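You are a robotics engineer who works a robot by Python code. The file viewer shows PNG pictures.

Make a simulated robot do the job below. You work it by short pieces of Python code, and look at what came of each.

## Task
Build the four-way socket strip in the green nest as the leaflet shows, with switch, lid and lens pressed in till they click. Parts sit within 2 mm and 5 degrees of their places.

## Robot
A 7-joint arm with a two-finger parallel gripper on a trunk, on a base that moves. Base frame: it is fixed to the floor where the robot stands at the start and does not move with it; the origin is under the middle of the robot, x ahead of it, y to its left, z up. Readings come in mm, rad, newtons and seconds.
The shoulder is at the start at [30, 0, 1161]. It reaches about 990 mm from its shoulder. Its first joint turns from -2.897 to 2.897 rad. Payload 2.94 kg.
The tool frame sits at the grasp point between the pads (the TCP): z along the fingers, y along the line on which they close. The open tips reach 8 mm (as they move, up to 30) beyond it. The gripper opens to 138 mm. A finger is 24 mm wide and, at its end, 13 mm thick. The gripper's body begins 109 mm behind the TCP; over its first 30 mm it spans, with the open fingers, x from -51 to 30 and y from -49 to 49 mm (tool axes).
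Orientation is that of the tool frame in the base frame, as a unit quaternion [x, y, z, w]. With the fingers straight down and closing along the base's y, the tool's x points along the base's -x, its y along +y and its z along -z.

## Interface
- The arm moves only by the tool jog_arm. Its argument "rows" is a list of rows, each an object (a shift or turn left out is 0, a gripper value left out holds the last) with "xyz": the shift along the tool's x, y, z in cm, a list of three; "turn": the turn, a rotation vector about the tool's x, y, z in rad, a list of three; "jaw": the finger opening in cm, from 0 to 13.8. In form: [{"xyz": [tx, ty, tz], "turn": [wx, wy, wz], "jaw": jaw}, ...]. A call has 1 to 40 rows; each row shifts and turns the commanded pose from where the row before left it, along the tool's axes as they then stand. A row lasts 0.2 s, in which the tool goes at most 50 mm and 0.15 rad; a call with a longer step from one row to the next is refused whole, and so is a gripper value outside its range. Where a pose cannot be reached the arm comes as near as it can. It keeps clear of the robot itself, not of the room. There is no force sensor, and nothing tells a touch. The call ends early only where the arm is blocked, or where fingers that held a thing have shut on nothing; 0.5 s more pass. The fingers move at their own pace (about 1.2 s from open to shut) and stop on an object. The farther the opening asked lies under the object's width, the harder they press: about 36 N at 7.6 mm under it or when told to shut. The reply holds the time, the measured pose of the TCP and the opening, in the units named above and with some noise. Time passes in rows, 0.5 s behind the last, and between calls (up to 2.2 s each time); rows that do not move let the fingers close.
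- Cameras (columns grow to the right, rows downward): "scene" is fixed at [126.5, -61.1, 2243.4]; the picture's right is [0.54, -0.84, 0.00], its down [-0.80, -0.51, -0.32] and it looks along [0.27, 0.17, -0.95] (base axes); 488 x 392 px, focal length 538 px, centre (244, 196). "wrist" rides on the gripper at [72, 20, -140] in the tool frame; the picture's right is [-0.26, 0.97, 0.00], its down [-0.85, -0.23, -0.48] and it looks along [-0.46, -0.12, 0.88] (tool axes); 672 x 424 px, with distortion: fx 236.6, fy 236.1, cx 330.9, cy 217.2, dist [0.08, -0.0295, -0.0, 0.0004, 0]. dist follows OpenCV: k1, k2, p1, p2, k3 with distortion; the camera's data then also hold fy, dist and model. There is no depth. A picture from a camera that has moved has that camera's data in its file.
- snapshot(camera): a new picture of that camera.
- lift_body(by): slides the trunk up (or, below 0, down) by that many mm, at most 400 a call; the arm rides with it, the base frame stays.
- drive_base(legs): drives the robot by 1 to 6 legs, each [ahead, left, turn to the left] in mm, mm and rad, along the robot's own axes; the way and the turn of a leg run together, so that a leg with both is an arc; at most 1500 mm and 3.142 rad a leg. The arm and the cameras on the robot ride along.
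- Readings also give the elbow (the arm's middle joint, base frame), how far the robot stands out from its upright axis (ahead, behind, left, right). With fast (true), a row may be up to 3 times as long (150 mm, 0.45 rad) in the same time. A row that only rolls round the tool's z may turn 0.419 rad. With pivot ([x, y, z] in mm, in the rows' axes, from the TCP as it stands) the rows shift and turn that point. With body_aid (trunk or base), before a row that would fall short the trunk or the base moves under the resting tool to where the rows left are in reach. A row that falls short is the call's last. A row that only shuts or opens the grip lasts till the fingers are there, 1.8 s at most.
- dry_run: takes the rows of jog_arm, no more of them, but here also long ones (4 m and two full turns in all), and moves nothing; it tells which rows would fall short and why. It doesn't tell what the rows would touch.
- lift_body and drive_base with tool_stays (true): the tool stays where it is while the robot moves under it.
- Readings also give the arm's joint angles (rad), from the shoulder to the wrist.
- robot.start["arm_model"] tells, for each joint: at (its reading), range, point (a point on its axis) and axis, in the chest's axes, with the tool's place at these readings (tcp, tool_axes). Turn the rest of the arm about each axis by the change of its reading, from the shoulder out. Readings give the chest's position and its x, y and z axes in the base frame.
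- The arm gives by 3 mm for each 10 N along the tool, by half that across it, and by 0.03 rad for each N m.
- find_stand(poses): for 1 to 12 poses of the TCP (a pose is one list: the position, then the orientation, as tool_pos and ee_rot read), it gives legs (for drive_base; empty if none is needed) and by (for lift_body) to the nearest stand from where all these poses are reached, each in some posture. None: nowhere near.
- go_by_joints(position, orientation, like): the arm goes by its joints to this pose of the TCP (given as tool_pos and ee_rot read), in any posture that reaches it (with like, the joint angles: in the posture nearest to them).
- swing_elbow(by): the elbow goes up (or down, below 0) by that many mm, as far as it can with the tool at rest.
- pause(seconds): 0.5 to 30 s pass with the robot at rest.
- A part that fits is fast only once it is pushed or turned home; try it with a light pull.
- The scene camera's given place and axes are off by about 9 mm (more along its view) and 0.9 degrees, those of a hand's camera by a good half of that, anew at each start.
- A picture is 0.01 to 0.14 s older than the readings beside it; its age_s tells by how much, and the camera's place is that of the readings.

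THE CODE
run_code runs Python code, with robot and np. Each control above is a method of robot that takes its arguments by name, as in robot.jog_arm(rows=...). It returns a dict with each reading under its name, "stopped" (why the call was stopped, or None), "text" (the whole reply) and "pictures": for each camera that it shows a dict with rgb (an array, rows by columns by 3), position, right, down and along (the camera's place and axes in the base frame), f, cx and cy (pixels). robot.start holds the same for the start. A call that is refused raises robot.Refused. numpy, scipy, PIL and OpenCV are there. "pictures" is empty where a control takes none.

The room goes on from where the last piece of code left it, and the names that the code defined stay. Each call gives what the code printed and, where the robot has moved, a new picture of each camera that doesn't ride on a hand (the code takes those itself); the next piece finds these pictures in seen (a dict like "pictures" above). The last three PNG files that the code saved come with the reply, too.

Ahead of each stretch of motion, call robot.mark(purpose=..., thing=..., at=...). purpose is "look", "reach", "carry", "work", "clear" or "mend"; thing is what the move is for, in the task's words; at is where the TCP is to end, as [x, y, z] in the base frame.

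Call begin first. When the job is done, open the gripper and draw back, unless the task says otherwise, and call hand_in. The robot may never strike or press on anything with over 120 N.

Request:
begin()

```text
The code runs in /workdir/runs/start0.
time: 0.0
tool_pos: [385.2, -195.7, 1056.2]
ee_rot: [0.0, 1.0, 0.0, 0.0]
gripper_width: 138.0
joint angles: [0.354, 0.199, -0.166, 2.009, 0.04, 0.937, -0.541]
elbow: [125.5, -41.5, 1506.6]
trunk travel left (down, up): [-381.0, 73.0]
robot x, y, heading: [-3.2, -1.2, 0.002]
stands out: [437.0, 283.0, 283.0, 289.0]
chest position: [0.1, 0.1, 1161.6]
chest axes: [[1.0, 0.0, 0.0], [0.0, 1.0, 0.0], [0.0, 0.0, 1.0]]
at 0 s; pictures: scene
```

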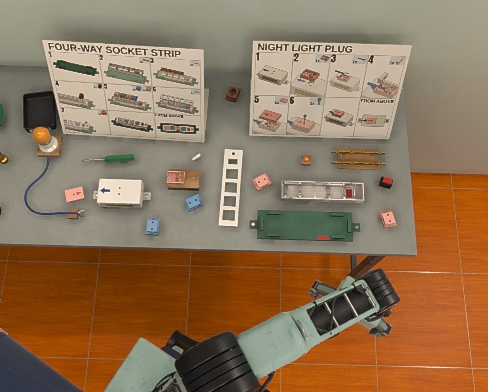

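```python
from PIL import Image
import cv2, json
print(robot.start.keys())
print(robot.start['text'] if 'text' in robot.start else '')
print(robot.start['arm_model'])
s=robot.snapshot(camera='scene')
print(s.keys())
p=s['pictures']['scene']
print({k:v for k,v in p.items() if k!='rgb'})
Image.fromarray(p['rgb']).resize((488*3,392*3),Image.LANCZOS).save('scene0.png')
w=robot.snapshot(camera='wrist')['pictures']['wrist']
print({k:v for k,v in w.items() if k!='rgb'})
Image.fromarray(w['rgb']).resize((672*2,424*2),Image.LANCZOS).save('w0.png')
```

```text
dict_keys(['stopped', 'text', 'time', 'tool_pos', 'ee_rot', 'gripper_width', 'joint angles', 'elbow', 'trunk travel left (down, up)', 'robot x, y, heading', 'stands out', 'chest position', 'chest axes', 'pictures', 'arm_model'])
time: 0.0
tool_pos: [385.2, -195.7, 1056.2]
ee_rot: [0.0, 1.0, 0.0, 0.0]
gripper_width: 138.0
joint angles: [0.354, 0.199, -0.166, 2.009, 0.04, 0.937, -0.541]
elbow: [125.5, -41.5, 1506.6]
trunk travel left (down, up): [-381.0, 73.0]
robot x, y, heading: [-3.2, -1.2, 0.002]
stands out: [437.0, 283.0, 283.0, 289.0]
chest position: [0.1, 0.1, 1161.6]
chest axes: [[1.0, 0.0, 0.0], [0.0, 1.0, 0.0], [0.0, 0.0, 1.0]]
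{'at': [0.35378, 0.19862, -0.16581, 2.00852, 0.04032, 0.93742, -0.54035], 'range': [[-2.86234, 2.86234], [-1.46608, 2.05949], [-2.56563, 2.56563], [0.03491, 2.56563], [-2.86234, 2.86234], [-2.00713, 2.00713], [-3.00197, 3.00197]], 'point': [[30.0, 0.0, -140.0], [30.0, 0.0, 0.0], [50.0, -7.4, 105.9], [125.7, -41.4, 346.3], [221.2, -97.0, 307.5], [385.7, -195.7, 166.7], [385.7, -195.8, 96.7]], 'axis': [[0.0, 0.0, -1.0], [0.3465, 0.9381, 0.0], [0.1851, -0.0684, 0.9803], [0.4936, 0.8691, -0.0326], [0.6912, -0.4147, -0.5918], [0.5145, 0.8575, 0.0], [0.0001, -0.0001, -1.0]], 'slides': [False, False, False, False, False, False, False], 'tcp': [385.7, -195.8, -105.3], 'tool_axes': [[-1.0, 0.0, -0.0001], [0.0, 1.0, -0.0001], [0.0001, -0.0001, -1.0]]}
dict_keys(['stopped', 'text', 'taken', 'pictures'])
{'position': array([ 126.5,  -61.1, 2243.4]), 'right': array([ 0.5395, -0.842 ,  0.    ]), 'down': array([-0.7967, -0.5104, -0.3235]), 'along': array([ 0.2724,  0.1745, -0.9462]), 'f': 538.5, 'cx': 244.0, 'cy': 196.0, 'age_s': 0.037}
{'position': array([ 313.5, -177.2, 1195.1]), 'right': array([2.620e-01, 9.651e-01, 3.000e-04]), 'down': array([ 0.8489, -0.2307,  0.4755]), 'along': array([ 0.459 , -0.1244, -0.8797]), 'f': 236.6, 'cx': 330.9, 'cy': 217.2, 'fy': 236.1, 'dist': array([ 0.08  , -0.0295, -0.    ,  0.0004,  0.    ]), 'model': 'radial', 'age_s': 0.018}
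at 0 s; pictures: scene0.png, w0.png
```

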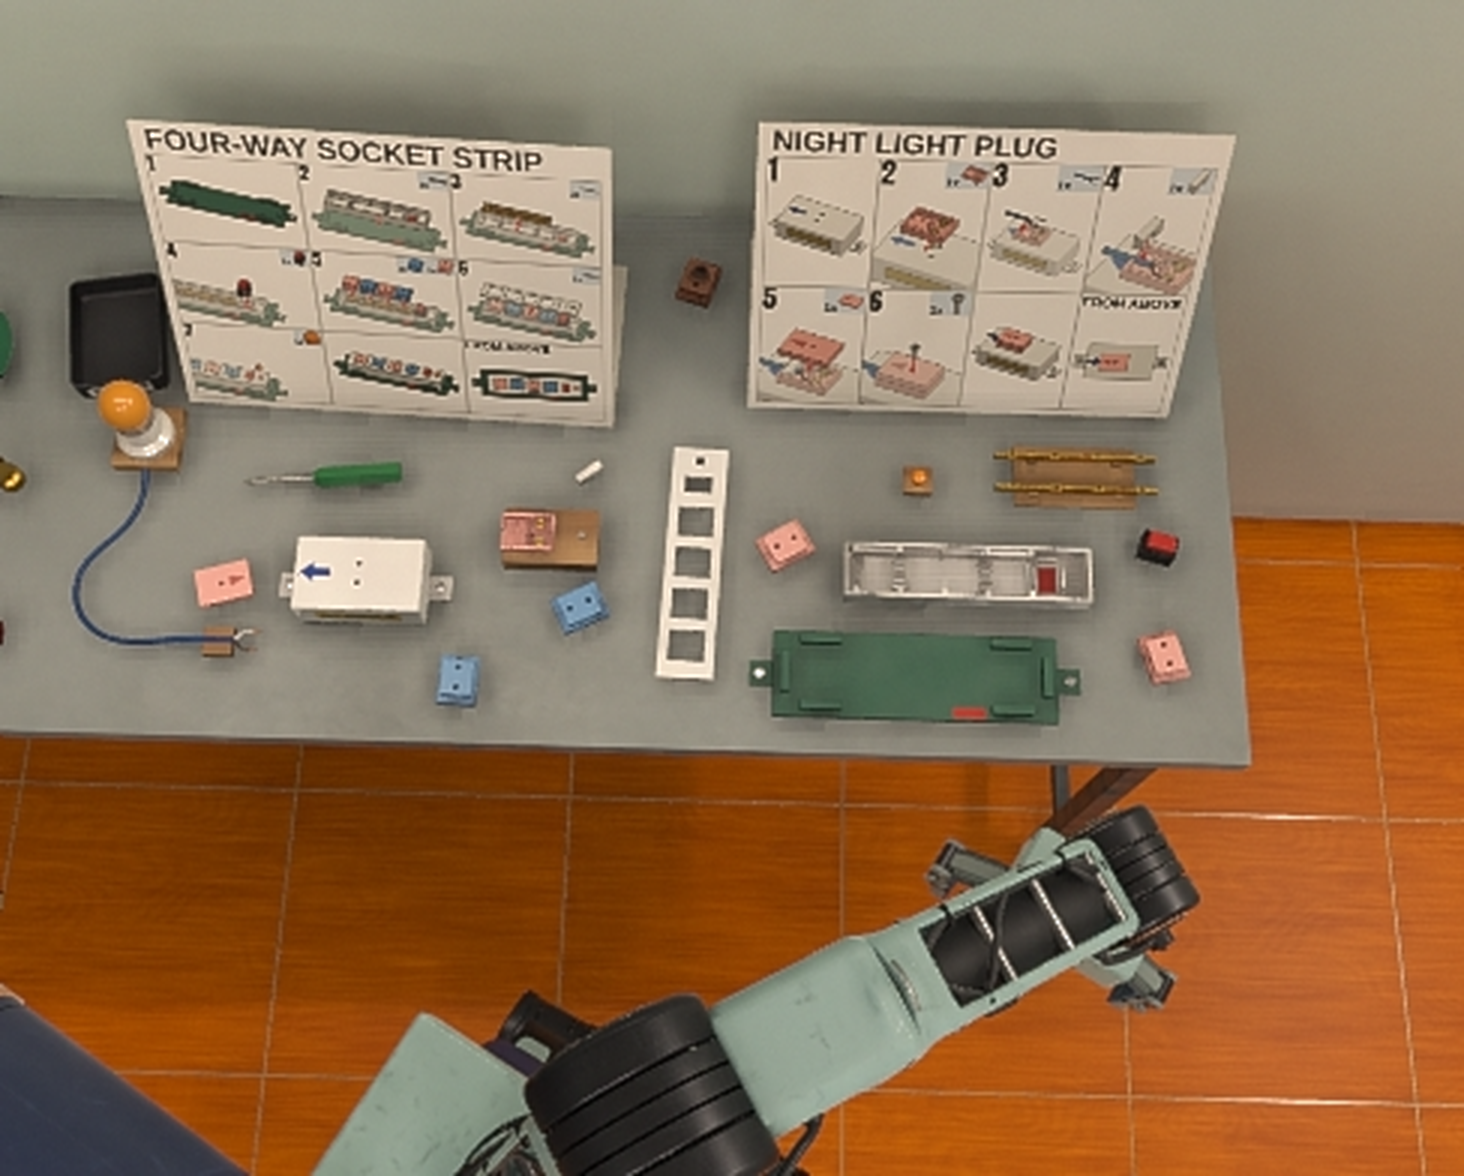

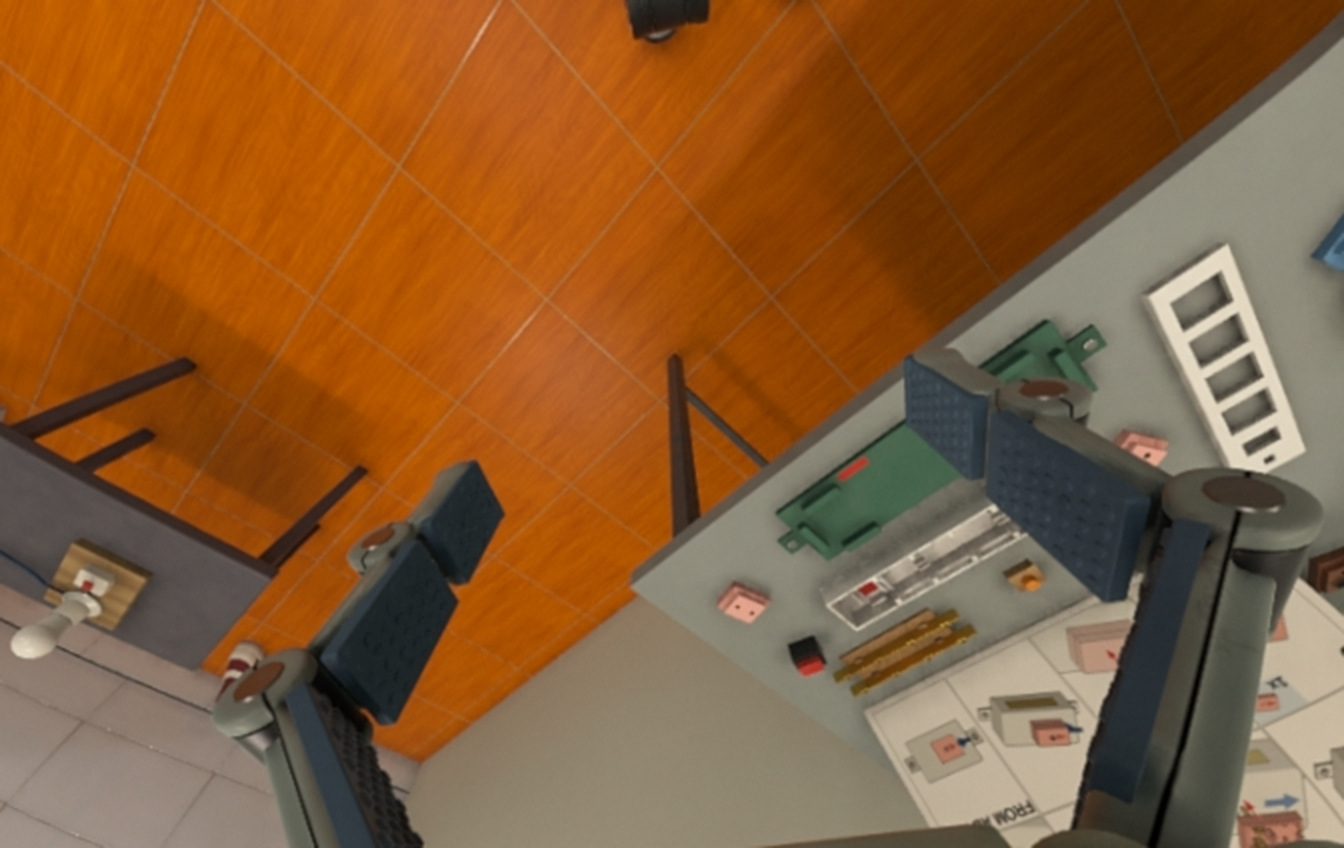

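```python
def avg(cam,n=12):
    ims=[];
    for i in range(n):
        p=robot.snapshot(camera=cam)['pictures'][cam]; ims.append(p['rgb'].astype(np.float32))
    p=dict(p); p['rgb']=np.clip(np.mean(ims,0)+.5,0,255).astype(np.uint8); p['f32']=np.mean(ims,0)
    return p
def crop(p,x0,y0,x1,y1,k,name,grid=0):
    im=p['rgb'] if isinstance(p,dict) else p
    c=cv2.resize(im[y0:y1,x0:x1],None,fx=k,fy=k,interpolation=cv2.INTER_CUBIC)
    c=np.ascontiguousarray(c)
    if grid:
        for x in range((x0//grid+1)*grid,x1,grid):
            X=int((x-x0+.5)*k); cv2.line(c,(X,0),(X,8),(255,255,0),1); cv2.putText(c,str(x),(X-12,20),0,.4,(255,255,0),1)
        for y in range((y0//grid+1)*grid,y1,grid):
            Y=int((y-y0+.5)*k); cv2.line(c,(0,Y),(8,Y),(255,255,0),1); cv2.putText(c,str(y),(10,Y+4),0,.4,(255,255,0),1)
    Image.fromarray(c).save(name)
S0=avg('scene',16)
W0=avg('wrist',8)
crop(S0,36,34,216,148,8,'a.png')
crop(S0,210,140,410,250,7,'b.png',10)
crop(W0,340,110,672,370,4,'c.png',20)
print(robot.snapshot(camera='scene')['text'])
```

```text
taken
at 0 s; pictures: a.png, b.png, c.png
```

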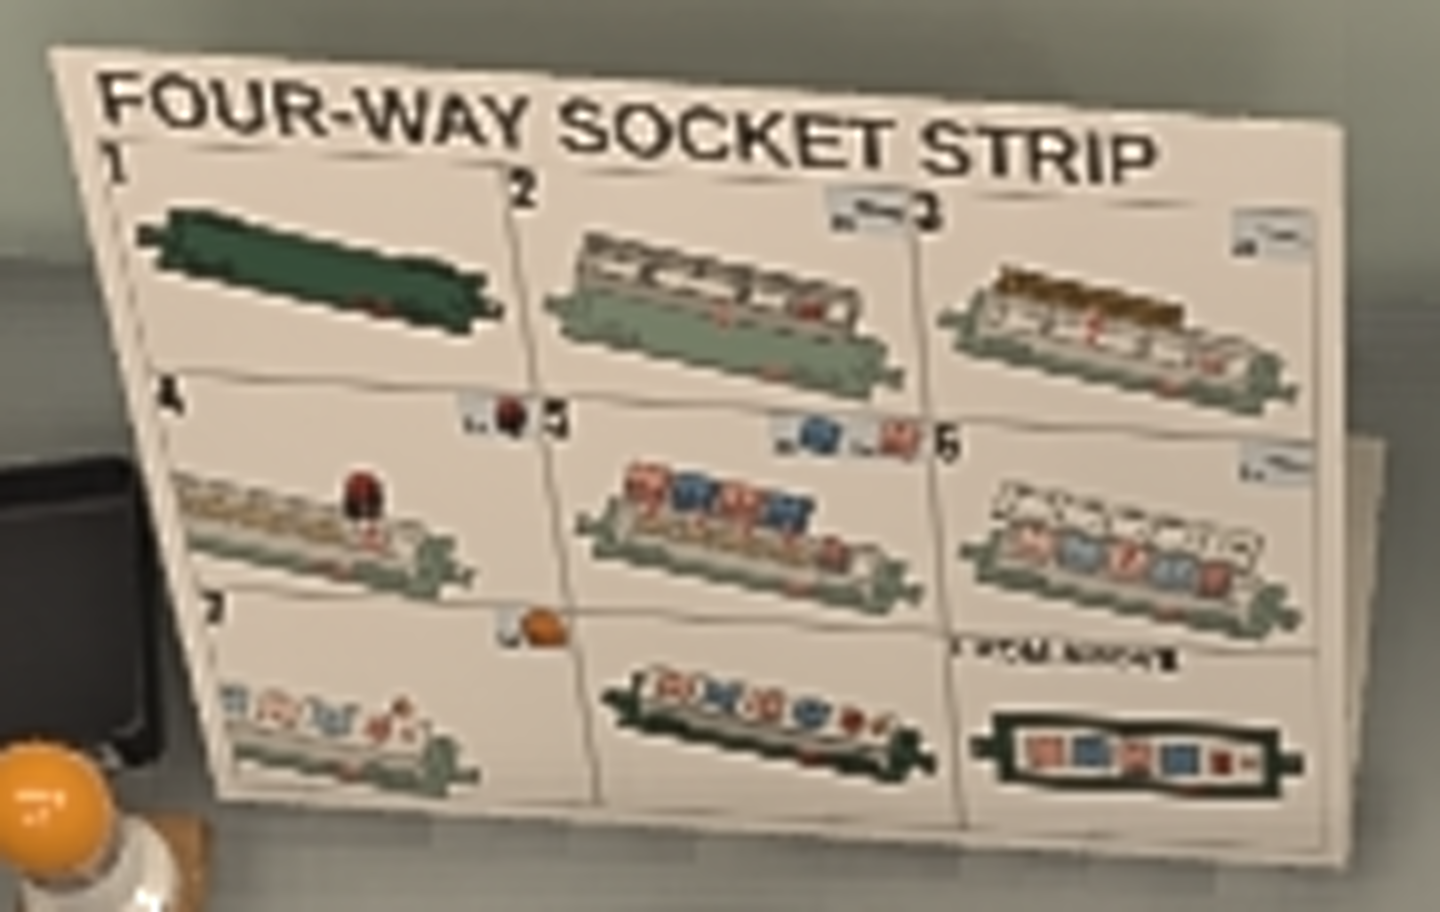

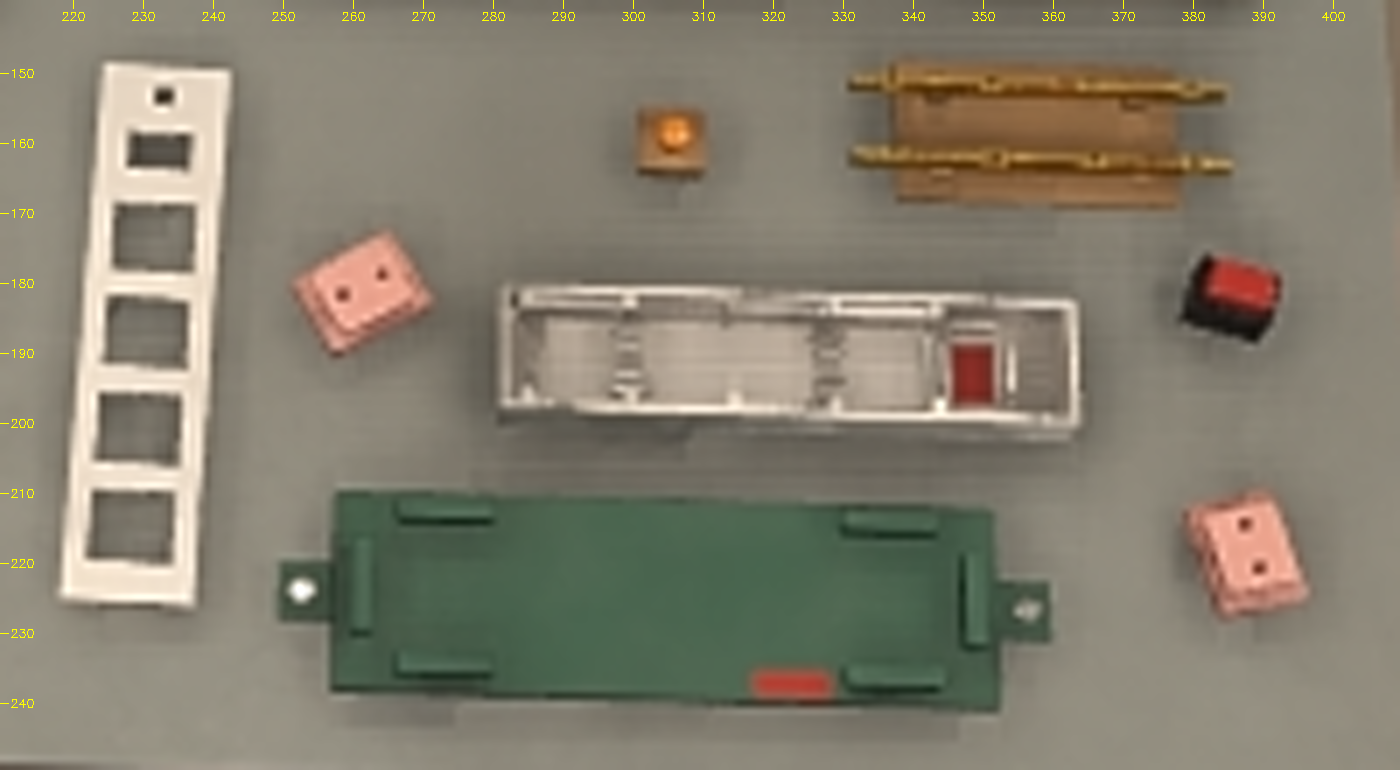

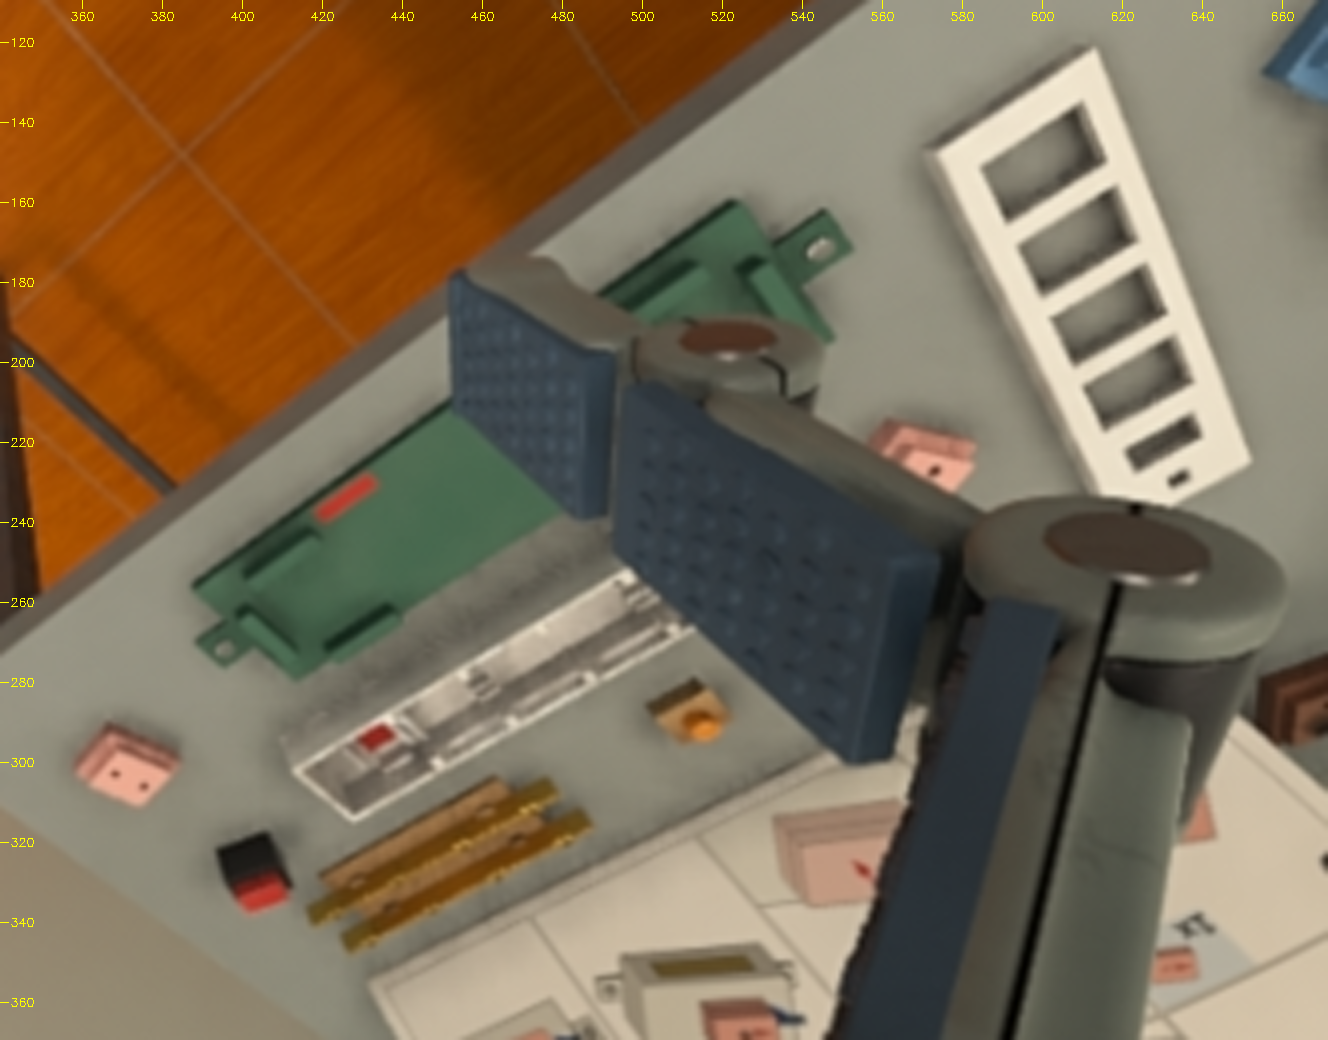

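```python
from scipy.spatial.transform import Rotation as Rot
from scipy.optimize import least_squares
np.set_printoptions(precision=3,suppress=True,linewidth=160)
def camR(p): return np.stack([p['right'],p['down'],p['along']],1)
def Kof(p): return np.array([[p['f'],0,p['cx']],[0,p.get('fy',p['f']),p['cy']],[0,0,1.]])
def ray(p,uv):
    uv=np.array(uv,float).reshape(-1,1,2)
    d=np.array(p.get('dist',np.zeros(5)),float)
    n=cv2.undistortPointsIter(uv,Kof(p),d,None,None,(3,50,1e-9)).reshape(-1,2)
    r=np.c_[n,np.ones(len(n))]@camR(p).T
    return r/np.linalg.norm(r,axis=1,keepdims=True)
def proj(p,X):
    X=np.array(X,float).reshape(-1,3)
    c=(X-p['position'])@camR(p)
    x=c[:,0]/c[:,2]; y=c[:,1]/c[:,2]
    k1,k2,p1,p2,k3=np.array(p.get('dist',np.zeros(5)),float)
    r2=x*x+y*y; f=1+k1*r2+k2*r2*r2+k3*r2**3
    xd=x*f+2*p1*x*y+p2*(r2+2*x*x); yd=y*f+p1*(r2+2*y*y)+2*p2*x*y
    return np.c_[p['f']*xd+p['cx'],p.get('fy',p['f'])*yd+p['cy']]
def onz(p,uv,z):
    r=ray(p,uv); t=(z-p['position'][2])/r[:,2]
    return p['position']+r*t[:,None]
def tri(obs):
    A=np.zeros((3,3));b=np.zeros(3)
    for p,uv in obs:
        r=ray(p,uv)[0];M=np.eye(3)-np.outer(r,r);A+=M;b+=M@p['position']
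    X=np.linalg.solve(A,b)
    return X,[float(np.round(np.linalg.norm(np.cross(X-p['position'],ray(p,uv)[0])),2)) for p,uv in obs]
def sb(x,y): return (210+x/7-.5,140+y/7-.5)
def wc(x,y): return (340+x/4-.5,110+y/4-.5)
pairs={'screwL':(sb(301,590),wc(821,248)),'screwR':(sb(1028,609),wc(224,650)),'redmark':(sb(791,684),wc(345,497)),
'lidc1':(sb(60,598),wc(1095,48)),'lidc2':(sb(194,604),wc(935,152)),'lidc3':(sb(104,62),wc(1251,460)),'lidhole':(sb(164,96),wc(1180,479)),
'pinkh1':(sb(1245,524),wc(144,786)),'pinkh2':(sb(1259,568),wc(116,773)),'lens':(sb(675,132),wc(703,725)),'baseC1':(sb(1078,298),wc(354,820)),'baseC2':(sb(1078,425),wc(293,771)),'sw':(sb(1242,281),wc(260,892)),'redpad':(sb(972,372),wc(376,738))}
for k,(a,b) in pairs.items(): print(k,*tri([(S0,a),(W0,b)]))
print('corner',tri([(S0,(1249/3-.5,765/3-.5)),(W0,(636/2-.5,582/2-.5))]))
```

```text
screwL [504.706 131.741 805.968] [21.62, 21.62]
screwR [ 617.204 -122.937  865.499] [19.42, 19.42]
redmark [555.949 -60.679 846.46 ] [21.32, 21.32]
lidc1 [451.579 215.565 801.396] [20.49, 20.49]
lidc2 [477.376 167.452 802.457] [20.35, 20.35]
lidc3 [650.486 317.849 815.703] [23.25, 23.25]
lidhole [650.131 287.136 818.46 ] [23.68, 23.68]
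pinkh1 [ 682.358 -173.878  877.994] [17.1, 17.1]
pinkh2 [ 667.915 -185.392  881.167] [16.31, 16.31]
lens [734.017  93.392 840.102] [22.76, 22.76]
baseC1 [738.845 -78.211 865.929] [19.2, 19.2]
baseC2 [ 688.694 -103.685  874.568] [19.62, 19.62]
sw [ 773.092 -129.266  873.822] [19.38, 19.38]
redpad [696.458 -59.269 854.711] [20.99, 20.99]
corner (array([ 622.884, -277.703,  876.066]), [8.47, 8.47])
at 0 s; pictures: none, as the robot has not moved
```

```python
def adj(p,v):
    q=dict(p); R=Rot.from_rotvec(v[:3]).as_matrix()@camR(p)
    q['right'],q['down'],q['along']=R.T; q['position']=p['position']+v[3:6]; return q
pairs['corner']=((1249/3-.5,765/3-.5),(636/2-.5,582/2-.5))
names=list(pairs)
X0=np.array([tri([(S0,pairs[k][0]),(W0,pairs[k][1])])[0] for k in names])
def res(v):
    s=adj(S0,v[:6]);w=adj(W0,v[6:12]);X=v[12:].reshape(-1,3);D=dict(zip(names,X))
    r=[(proj(s,X)-np.array([pairs[k][0] for k in names])).ravel()/.4,(proj(w,X)-np.array([pairs[k][1] for k in names])).ravel()/.6,
       v[:3]/.012,v[3:6]/7,v[6:9]/.007,v[9:12]/4]
    for a,b in [('screwL','screwR'),('lidc1','lidc2'),('lidc1','lidc3'),('pinkh1','pinkh2'),('baseC1','baseC2')]: r.append([(D[a][2]-D[b][2])/.5])
    return np.concatenate(r)
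o=least_squares(res,np.r_[np.zeros(12),X0.ravel()])
print(o.cost,o.x[:12])
for k,X in zip(names,o.x[12:].reshape(-1,3)): print(k,X)
S0a=adj(S0,o.x[:6]);W0a=adj(W0,o.x[6:12])
print(res(o.x)[:60])
```

```text
8.712668953025839 [-0.014 -0.019 -0.009  3.767 -3.815  1.055  0.001 -0.001  0.003 -1.23   1.246 -0.345]
screwL [513.649 112.066 825.641]
screwR [ 660.633 -134.045  825.61 ]
redmark [584.028 -69.461 825.244]
lidc1 [459.999 189.639 827.548]
lidc2 [485.041 144.07  827.546]
lidc3 [661.321 298.963 827.494]
lidhole [661.932 269.797 828.592]
pinkh1 [ 734.193 -189.514  835.081]
pinkh2 [ 720.988 -202.293  835.083]
lens [758.511  84.932 833.851]
baseC1 [779.117 -87.917 842.111]
baseC2 [ 732.62  -113.83   842.174]
sw [ 821.43  -141.435  843.306]
redpad [734.454 -67.803 829.75 ]
corner [ 685.417 -309.019  807.734]
[-0.165 -0.121  0.43   0.349 -0.064  0.006 -0.08  -0.351 -0.507  0.465  0.031  0.243  0.264 -0.146  0.419  0.213  0.299  0.136 -0.246  0.037 -0.627  0.222
  0.401 -0.299  0.707  0.255  0.273  0.032 -0.995 -1.056 -0.16  -0.037  0.606  0.002 -0.04   0.049 -0.231 -0.237 -0.005  0.529  0.175  0.249  0.072 -0.251
  0.534 -0.171  0.368 -0.145 -0.152  0.206 -0.356  0.834  0.103 -0.697  0.83  -0.391  0.242 -0.189 -1.829 -0.007]
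at 0 s; pictures: none, as the robot has not moved
```

```python
O=np.array([587.1,-11.0,0]); TH=np.radians(-59.15)
def BR():
    return np.array([[np.cos(TH),-np.sin(TH),0],[np.sin(TH),np.cos(TH),0],[0,0,1]])
def B2W(x): return np.array(x,float)@BR().T+O
def W2B(x): return (np.array(x,float)-O)@BR()
def ortho(p,z,u0,u1,v0,v1,k,name=None,grid=20,lines=False):
    us=u0+(np.arange(int((u1-u0)*k))+.5)/k; vs=v1-(np.arange(int((v1-v0)*k))+.5)/k
    U,V=np.meshgrid(us,vs); X=B2W(np.c_[U.ravel(),V.ravel(),np.full(U.size,z)])
    uv=proj(p,X).astype(np.float32)
    c=(X-p['position'])@camR(p); bad=(c[:,2]<1)|(np.hypot(c[:,0],c[:,1])>1.75*c[:,2]); uv[bad]=-10
    uv=uv.reshape(U.shape+(2,))
    im=cv2.remap(p['rgb'],uv[...,0],uv[...,1],cv2.INTER_CUBIC)
    if grid:
        for u in np.arange(np.ceil(u0/grid)*grid,u1,grid):
            x=int((u-u0)*k); cv2.line(im,(x,0),(x,im.shape[0] if lines else 8),(255,255,0),1); cv2.putText(im,'%d'%u,(x-12,20),0,.4,(255,255,0),1)
        for v in np.arange(np.ceil(v0/grid)*grid,v1,grid):
            y=int((v1-v)*k); cv2.line(im,(0,y),(im.shape[1] if lines else 8,y),(255,255,0),1); cv2.putText(im,'%d'%v,(10,y+4),0,.4,(255,255,0),1)
        for u in np.arange(np.ceil(u0/grid)*grid,u1,grid):
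            for v in np.arange(np.ceil(v0/grid)*grid,v1,grid):
                cv2.circle(im,(int((u-u0)*k),int((v1-v)*k)),1,(0,255,255),-1)
    if name: Image.fromarray(im).save(name)
    return im
ortho(S0a,828,-700,350,-150,450,1.4,'a.png',50)
ortho(S0a,832,-480,290,-70,250,2,'b.png',20)
print(W2B([0,0,0]),W2B([385,-196,1056]))
```

```text
[-310.504 -498.392    0.   ] [  55.19  -268.372 1056.   ]
at 0 s; pictures: a.png, b.png
```

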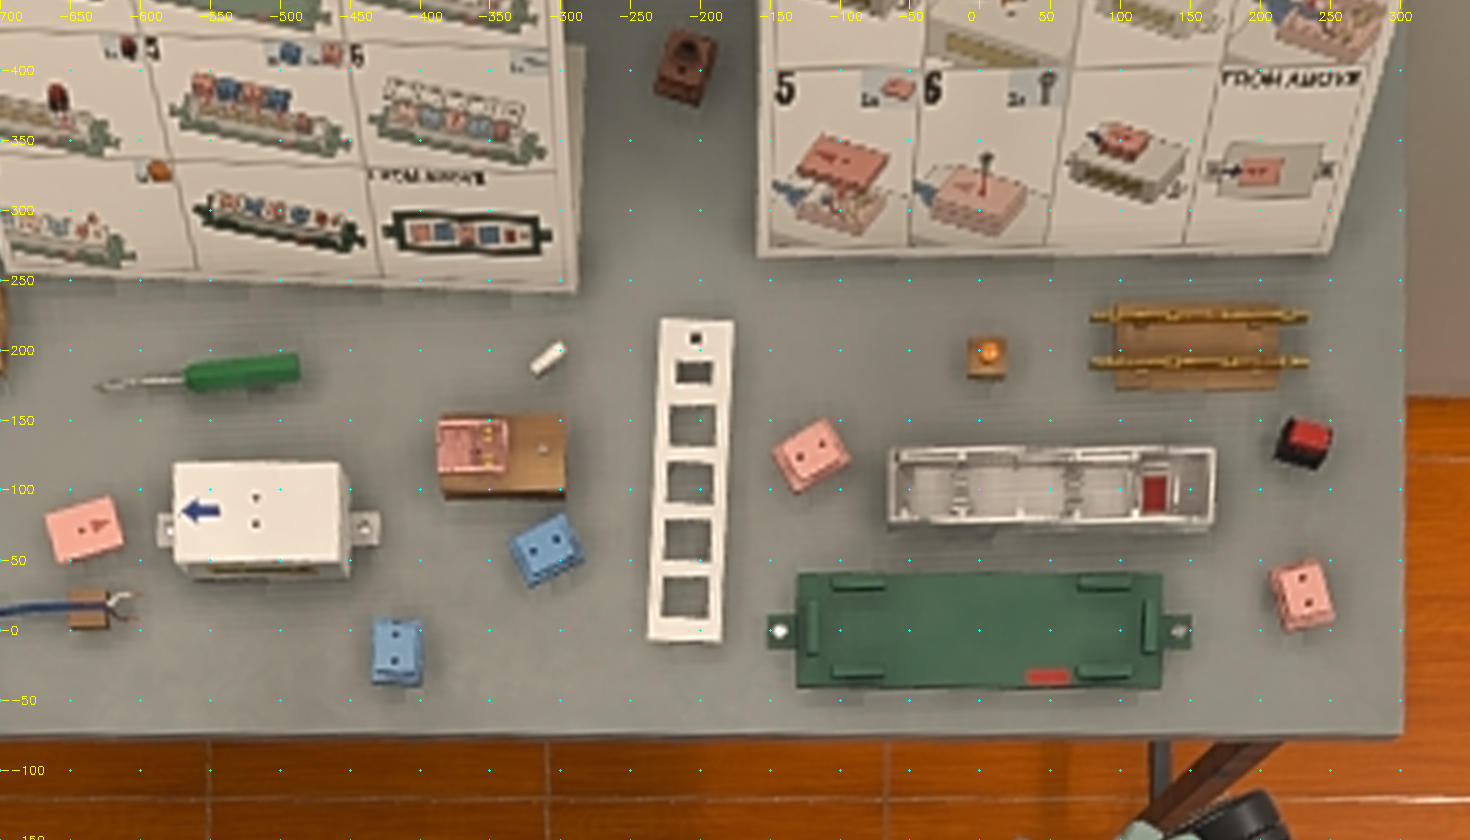

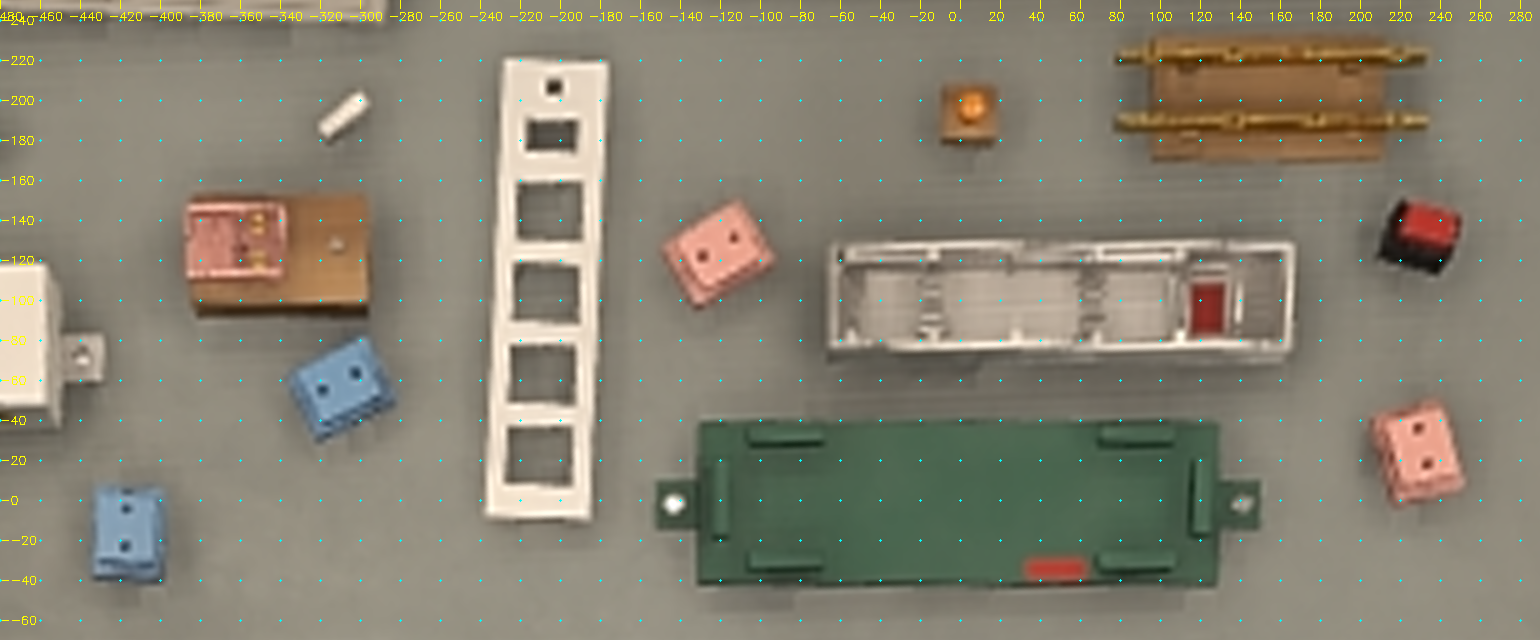

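```python
for i in range(5):
    s=robot.snapshot(camera='wrist'); p=s['pictures']['wrist']; print(p['position'],['%.5f'%x for x in p['along']],['%.5f'%x for x in p['right']],s['taken'])
def Rtool(phi,tilt=None):
    a=TH+np.radians(phi); x=-np.array([np.cos(a),np.sin(a),0]); z=np.array([0,0,-1.]); return np.stack([x,np.cross(z,x),z],1)
def pose(b,phi): return list(B2W(b))+list(Rot.from_matrix(Rtool(phi)).as_quat())
P=[pose([155,220,850],180),pose([155,220,950],180),pose([230,130,850],90),pose([-415,-18,850],180),pose([0,0,850],180),pose([-208,105,850],90),pose([230,25,850],180)]
print(robot.find_stand(poses=[[float(x) for x in p] for p in P]))
print(B2W([-40,-420,0]))
```

```text
[ 313.5 -177.2 1195.1] ['0.45900', '-0.12440', '-0.87970'] ['0.26200', '0.96510', '0.00030'] 
[ 313.5 -177.2 1195.1] ['0.45900', '-0.12440', '-0.87970'] ['0.26200', '0.96510', '0.00030'] 
[ 313.5 -177.2 1195.1] ['0.45900', '-0.12440', '-0.87970'] ['0.26200', '0.96510', '0.00030'] 
[ 313.5 -177.2 1195.1] ['0.45900', '-0.12440', '-0.87970'] ['0.26200', '0.96510', '0.00030'] 
[ 313.5 -177.2 1195.1] ['0.45900', '-0.12440', '-0.87970'] ['0.26200', '0.96510', '0.00030'] 
{'stopped': None, 'text': 'legs: [[300.0, -75.0, 0.0]]\nby: 0.0', 'legs': [[300.0, -75.0, 0.0]], 'by': 0.0, 'pictures': {}}
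[ 206.013 -192.032    0.   ]
at 0 s; pictures: scene
```

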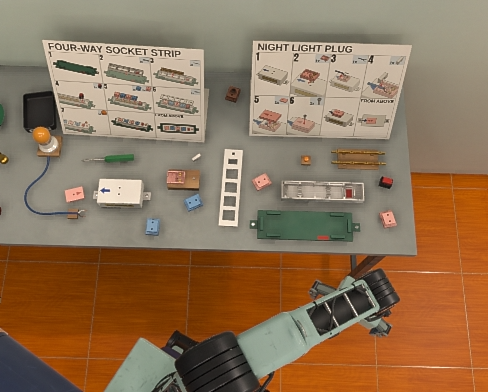

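```python
AM=robot.start['arm_model']
def fk(q):
    T=np.eye(4); pts=[]
    for i in range(7):
        a=np.array(AM['axis'][i]);a/=np.linalg.norm(a);p=np.array(AM['point'][i]); pts.append((T@np.r_[p,1])[:3])
        R=Rot.from_rotvec(a*(q[i]-AM['at'][i])).as_matrix(); M=np.eye(4);M[:3,:3]=R;M[:3,3]=p-R@p; T=T@M
    return (T@np.r_[AM['tcp'],1])[:3],T[:3,:3]@np.array(AM['tool_axes']).T,np.array(pts)
print(fk(np.zeros(7)))
for d in (560,600,640,680,700):
    dx=30+d-385.2
    print(d,robot.dry_run(rows=[{'xyz':[-dx/10,19.57,20.6]}])['text'])
```

```text
(array([ 29.987,   0.003, 982.03 ]), array([[ 1.,  0., -0.],
       [-0.,  1.,  0.],
       [ 0., -0.,  1.]]), array([[  30.   ,    0.   , -140.   ],
       [  30.   ,    0.   ,   -0.   ],
       [  30.01 ,   -0.012,  108.026],
       [  64.21 ,   -0.035,  360.036],
       [  30.062,    0.052,  472.067],
       [  30.026,    0.063,  710.03 ],
       [  29.979,   -0.019,  780.03 ]]))
560 every row is in reach
600 every row is in reach
640 every row is in reach
680 every row is in reach
700 every row is in reach
at 0 s; pictures: scene
```

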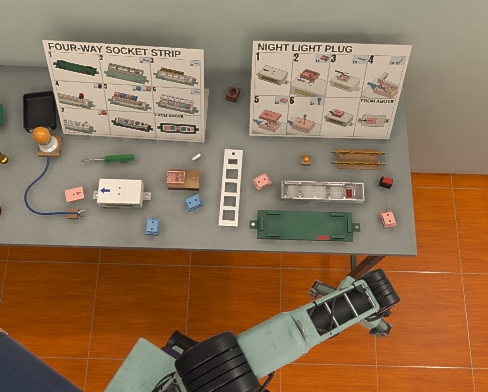

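```python
tgt=B2W([-30,-435,0])[:2]; th=TH+np.pi/2
V=np.array([[np.sin(th),-(1-np.cos(th))],[1-np.cos(th),np.sin(th)]])/th
leg=np.linalg.solve(V,tgt); print(leg,th)
endtcp=np.r_[tgt+Rot.from_rotvec([0,0,th]).apply([385.2,-195.7,0])[:2],1056]
robot.mark(purpose='reach',thing='socket strip base',at=[float(x) for x in endtcp])
r=robot.drive_base(legs=[[float(leg[0]),float(leg[1]),float(th)]])
print(r['text']); print(W2B(r['tool_pos']))
LAST=r
VIEWS={}
def view(name,n=6):
    p=avg('wrist',n); p['tool_pos']=np.array(LAST['tool_pos'],float); p['ee_rot']=np.array(LAST['ee_rot'],float); p['gw']=LAST['gripper_width']; p['q']=LAST['joint angles']; VIEWS[name]=p; return p
p=view('v1'); crop(p,0,0,672,424,2,'a.png',40)
print({k:v for k,v in p.items() if k not in('rgb','f32')})
```

```text
[ 137.37  -256.628] 0.5384340742402507
time: 2.9
tool_pos: [632.9, -173.7, 1055.8]
ee_rot: [-0.269, 0.963, -0.001, 0.0]
gripper_width: 138.0
joint angles: [0.354, 0.199, -0.166, 2.009, 0.04, 0.937, -0.541]
elbow: [332.0, -174.5, 1507.2]
trunk travel left (down, up): [-381.0, 73.0]
robot x, y, heading: [199.9, -208.7, 0.547]
stands out: [437.0, 283.0, 283.0, 289.0]
chest position: [200.7, -206.4, 1160.7]
chest axes: [[0.8554, 0.518, 0.0002], [-0.518, 0.8554, -0.0002], [-0.0003, 0.0001, 1.0]]
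[ 163.166  -44.111 1055.8  ]
{'position': array([ 560. , -193.8, 1194.2]), 'right': array([-0.276,  0.961,  0.001]), 'down': array([0.845, 0.242, 0.476]), 'along': array([ 0.458,  0.132, -0.879]), 'f': 236.6, 'cx': 330.9, 'cy': 217.2, 'fy': 236.1, 'dist': array([ 0.08 , -0.029, -0.   ,  0.   ,  0.   ]), 'model': 'radial', 'age_s': 0.031, 'tool_pos': array([ 632.9, -173.7, 1055.8]), 'ee_rot': array([-0.269,  0.963, -0.001,  0.   ]), 'gw': 138.0, 'q': [0.354, 0.199, -0.166, 2.009, 0.04, 0.937, -0.541]}
at 3 s; pictures: scene, a.png
```

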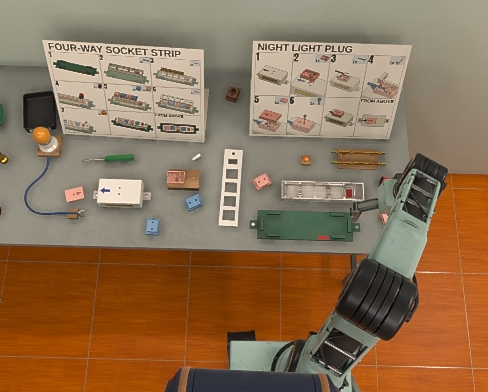

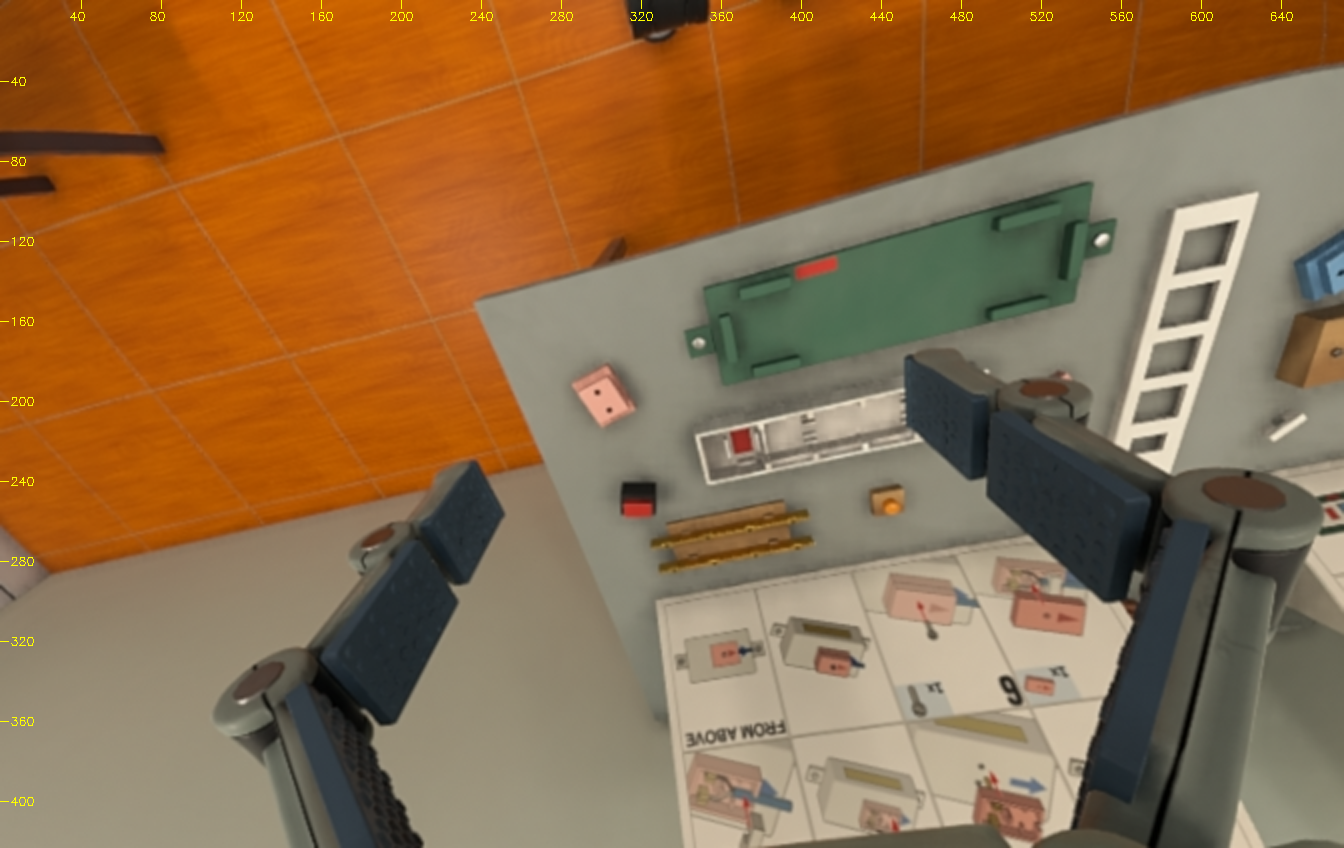

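```python
from scipy.spatial.transform import Slerp
CP=np.array(LAST['tool_pos'],float); CR=Rot.from_rotvec([0,0,0.5445]).as_matrix()@np.diag([-1.,1,-1]); CJ=138.
LOG=[]
def mk_rows(poses,jaws,P=None,R=None):
    P=CP.copy() if P is None else P; R=CR.copy() if R is None else R; rows=[]
    for (p,r),j in zip(poses,jaws):
        row={'xyz':[float(x) for x in R.T@(p-P)/10],'turn':[float(x) for x in Rot.from_matrix(R.T@r).as_rotvec()]}
        if j is not None: row['jaw']=float(j)/10
        rows.append(row); P,R=p,r
    return rows,P,R
def phi_of(R):
    x=-BR().T@R[:,0]; return np.degrees(np.arctan2(x[1],x[0]))
def status(r=None):
    r=r or LAST
    Rm=Rot.from_quat(r['ee_rot']).as_matrix()
    print('t',r['time'],'stopped',r['stopped'],'| meas',W2B(r['tool_pos']),'phi %.2f'%phi_of(Rm),'zax',BR().T@Rm[:,2],'gw',r['gripper_width'],'| cmd',W2B(CP),'phi %.2f'%phi_of(CR),'| q',r['joint angles'],'chest z',r['chest position'][2])
def send(poses,jaws):
    global CP,CR,LAST,CJ
    rows,P,R=mk_rows(poses,jaws)
    r=robot.jog_arm(rows=rows); CP,CR=P,R; LAST=r
    for j in jaws:
        if j is not None: CJ=j
    LOG.append((CP.copy(),CR.copy(),np.array(r['tool_pos'],float),np.array(r['ee_rot'],float),r['gripper_width'],r['joint angles'],r['chest position'],r['chest axes']))
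    status(r)
    if r['stopped']: print(r['text'])
    return r
def plan(wps,vmax=42,wmax=.135,acc=16,rad=25,vend=None):
    """wps: list of (bench pos, R[, vmax]); rounded corners, eased speed (mm per row)"""
    Ps=[CP]+[B2W(w[0]) for w in wps]; Rs=[CR]+[w[1] for w in wps]; vs=[w[2] if len(w)>2 else vmax for w in wps]
    pts=[];rv=[];lim=[];s=[]
    for i in range(len(wps)):
        d=np.linalg.norm(Ps[i+1]-Ps[i]); a=np.linalg.norm(Rot.from_matrix(Rs[i].T@Rs[i+1]).as_rotvec())
        L=max(d,a/wmax*vmax,.2); n=max(int(L/.25),2); t=np.arange(n)/n
        pts.append(Ps[i]+t[:,None]*(Ps[i+1]-Ps[i])); rv.append(i+t); lim.append(np.full(n,vs[i])); s.append(np.full(n,L/n))
    idx=np.cumsum([len(x) for x in rv])
    pts=np.vstack(pts+[Ps[-1][None]]); rv=np.concatenate(rv+[[len(wps)]]); lim=np.concatenate(lim+[[vs[-1]]]).astype(float); ds=np.concatenate(s)
    ed=np.r_[0,idx]
    for k in range(1,len(wps)):
        c=ed[k]; m=int(min(rad/.25,(c-ed[k-1])*.5,(ed[k+1]-c)*.5))
        if m>1:
            t=np.linspace(0,1,2*m+1)[:,None]; pts[c-m:c+m+1]=(1-t)**2*pts[c-m]+2*t*(1-t)*pts[c]+t**2*pts[c+m]
    v=lim.copy(); v[0]=0;v[-1]=0
    for i in range(1,len(v)): v[i]=min(v[i],np.sqrt(v[i-1]**2+2*acc*ds[i-1]))
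    for i in range(len(v)-2,-1,-1): v[i]=min(v[i],np.sqrt(v[i+1]**2+2*acc*ds[i]))
    T=np.r_[0,np.cumsum(ds/((v[1:]+v[:-1])/2))]; n=int(np.ceil(T[-1])); tt=np.arange(1,n+1)/n*T[-1]
    sl=Slerp(np.arange(len(Rs)),Rot.from_matrix(np.array(Rs)))
    par=np.interp(tt,T,rv)
    return [(np.array([np.interp(t,T,pts[:,k]) for k in range(3)]),sl(min(u,len(wps))).as_matrix()) for t,u in zip(tt,par)],par
def go(wps,jaw=None,jaw_at=0.,**kw):
    poses,par=plan(wps,**kw); jaws=[None]*len(poses)
    if jaw is not None: jaws[int(np.argmax(par>=jaw_at))]=jaw
    assert len(poses)<=40,len(poses)
    d=robot.dry_run(rows=mk_rows(poses,jaws)[0])
    assert 'every row is in reach' in d['text'],d['text']
    return send(poses,jaws)
def grip(j,extra=0): return send([(CP,CR)]*(1+extra),[j]+[None]*extra)
def mark(purpose,thing,b): robot.mark(purpose=purpose,thing=thing,at=[float(x) for x in B2W(b)])
mark('reach','socket strip base',[50,98,850])
r=go([([110,25,985],Rtool(135))],jaw=105)
print(r['pictures'].keys())
p=view('v2'); crop(p,0,0,672,424,2,'a.png',40)
```

```text
t 5.0 stopped None | meas [108.422  25.511 984.1  ] phi 134.93 zax [ 0.002 -0.004 -1.   ] gw 104.7 | cmd [110.  25. 985.] phi 135.00 | q [0.335, 0.414, 0.016, 1.936, -0.012, 0.798, -1.089] chest z 1160.7
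dict_keys([])
at 5 s; pictures: scene, a.png
```

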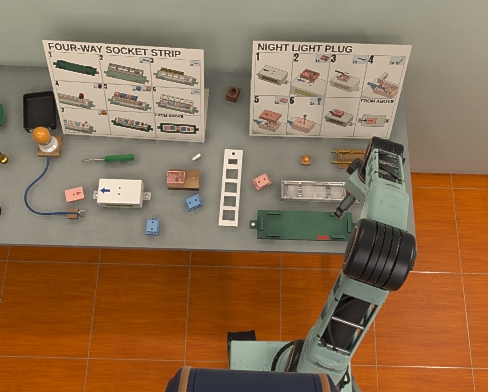

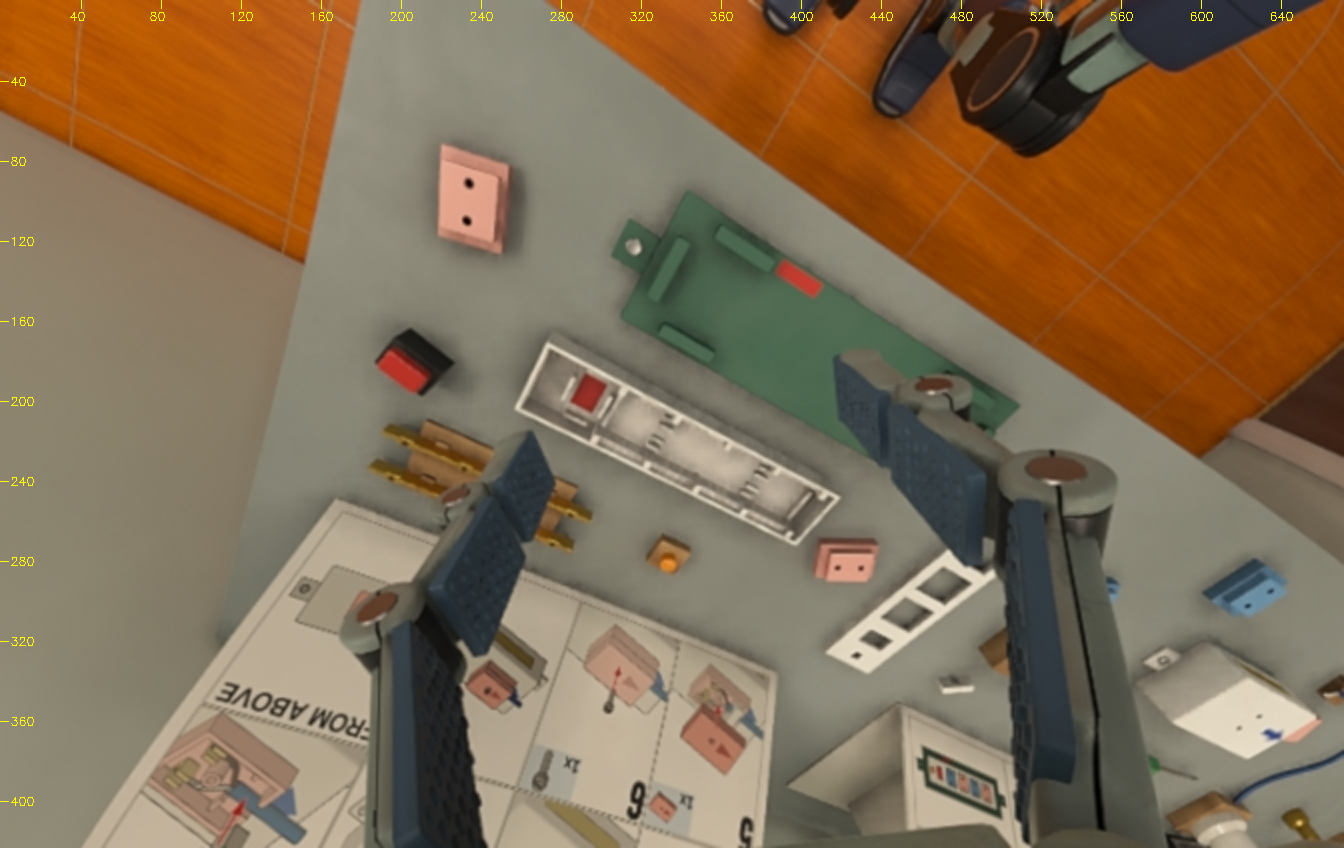

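```python
def h(x,y): return (x/2-.5,y/2-.5)
v1,v2=VIEWS['v1'],VIEWS['v2']
for k,a,b in [('screwR',h(698,343),h(633,246)),('baseC1',h(708,485),h(515,408)),('baseC2',h(695,435),h(548,342)),('redmark',h(816,268),h(799,279)),('ph1',h(609,409),h(467,221)),('lens',h(891,507),h(668,564))]:
    X,e=tri([(v1,a),(v2,b)]); print(k,W2B(X),e)
print(W2B(onz(v2,[h(839,497),h(797,545),h(515,408),h(548,342)],842)))
```

```text
screwR [144.923  -3.555 842.962] [0.07, 0.07]
baseC1 [162.485  96.721 885.601] [0.06, 0.06]
baseC2 [163.015  59.867 868.328] [0.42, 0.42]
redmark [ 54.112 -34.384 842.073] [0.49, 0.49]
ph1 [225.155  28.521 850.555] [0.66, 0.66]
lens [ 14.792 182.847 851.015] [0.88, 0.88]
[[-63.171  72.318 842.   ]
 [-64.471 123.148 842.   ]
 [165.291 121.559 842.   ]
 [164.234  70.057 842.   ]]
at 5 s; pictures: none, as the robot has not moved
```

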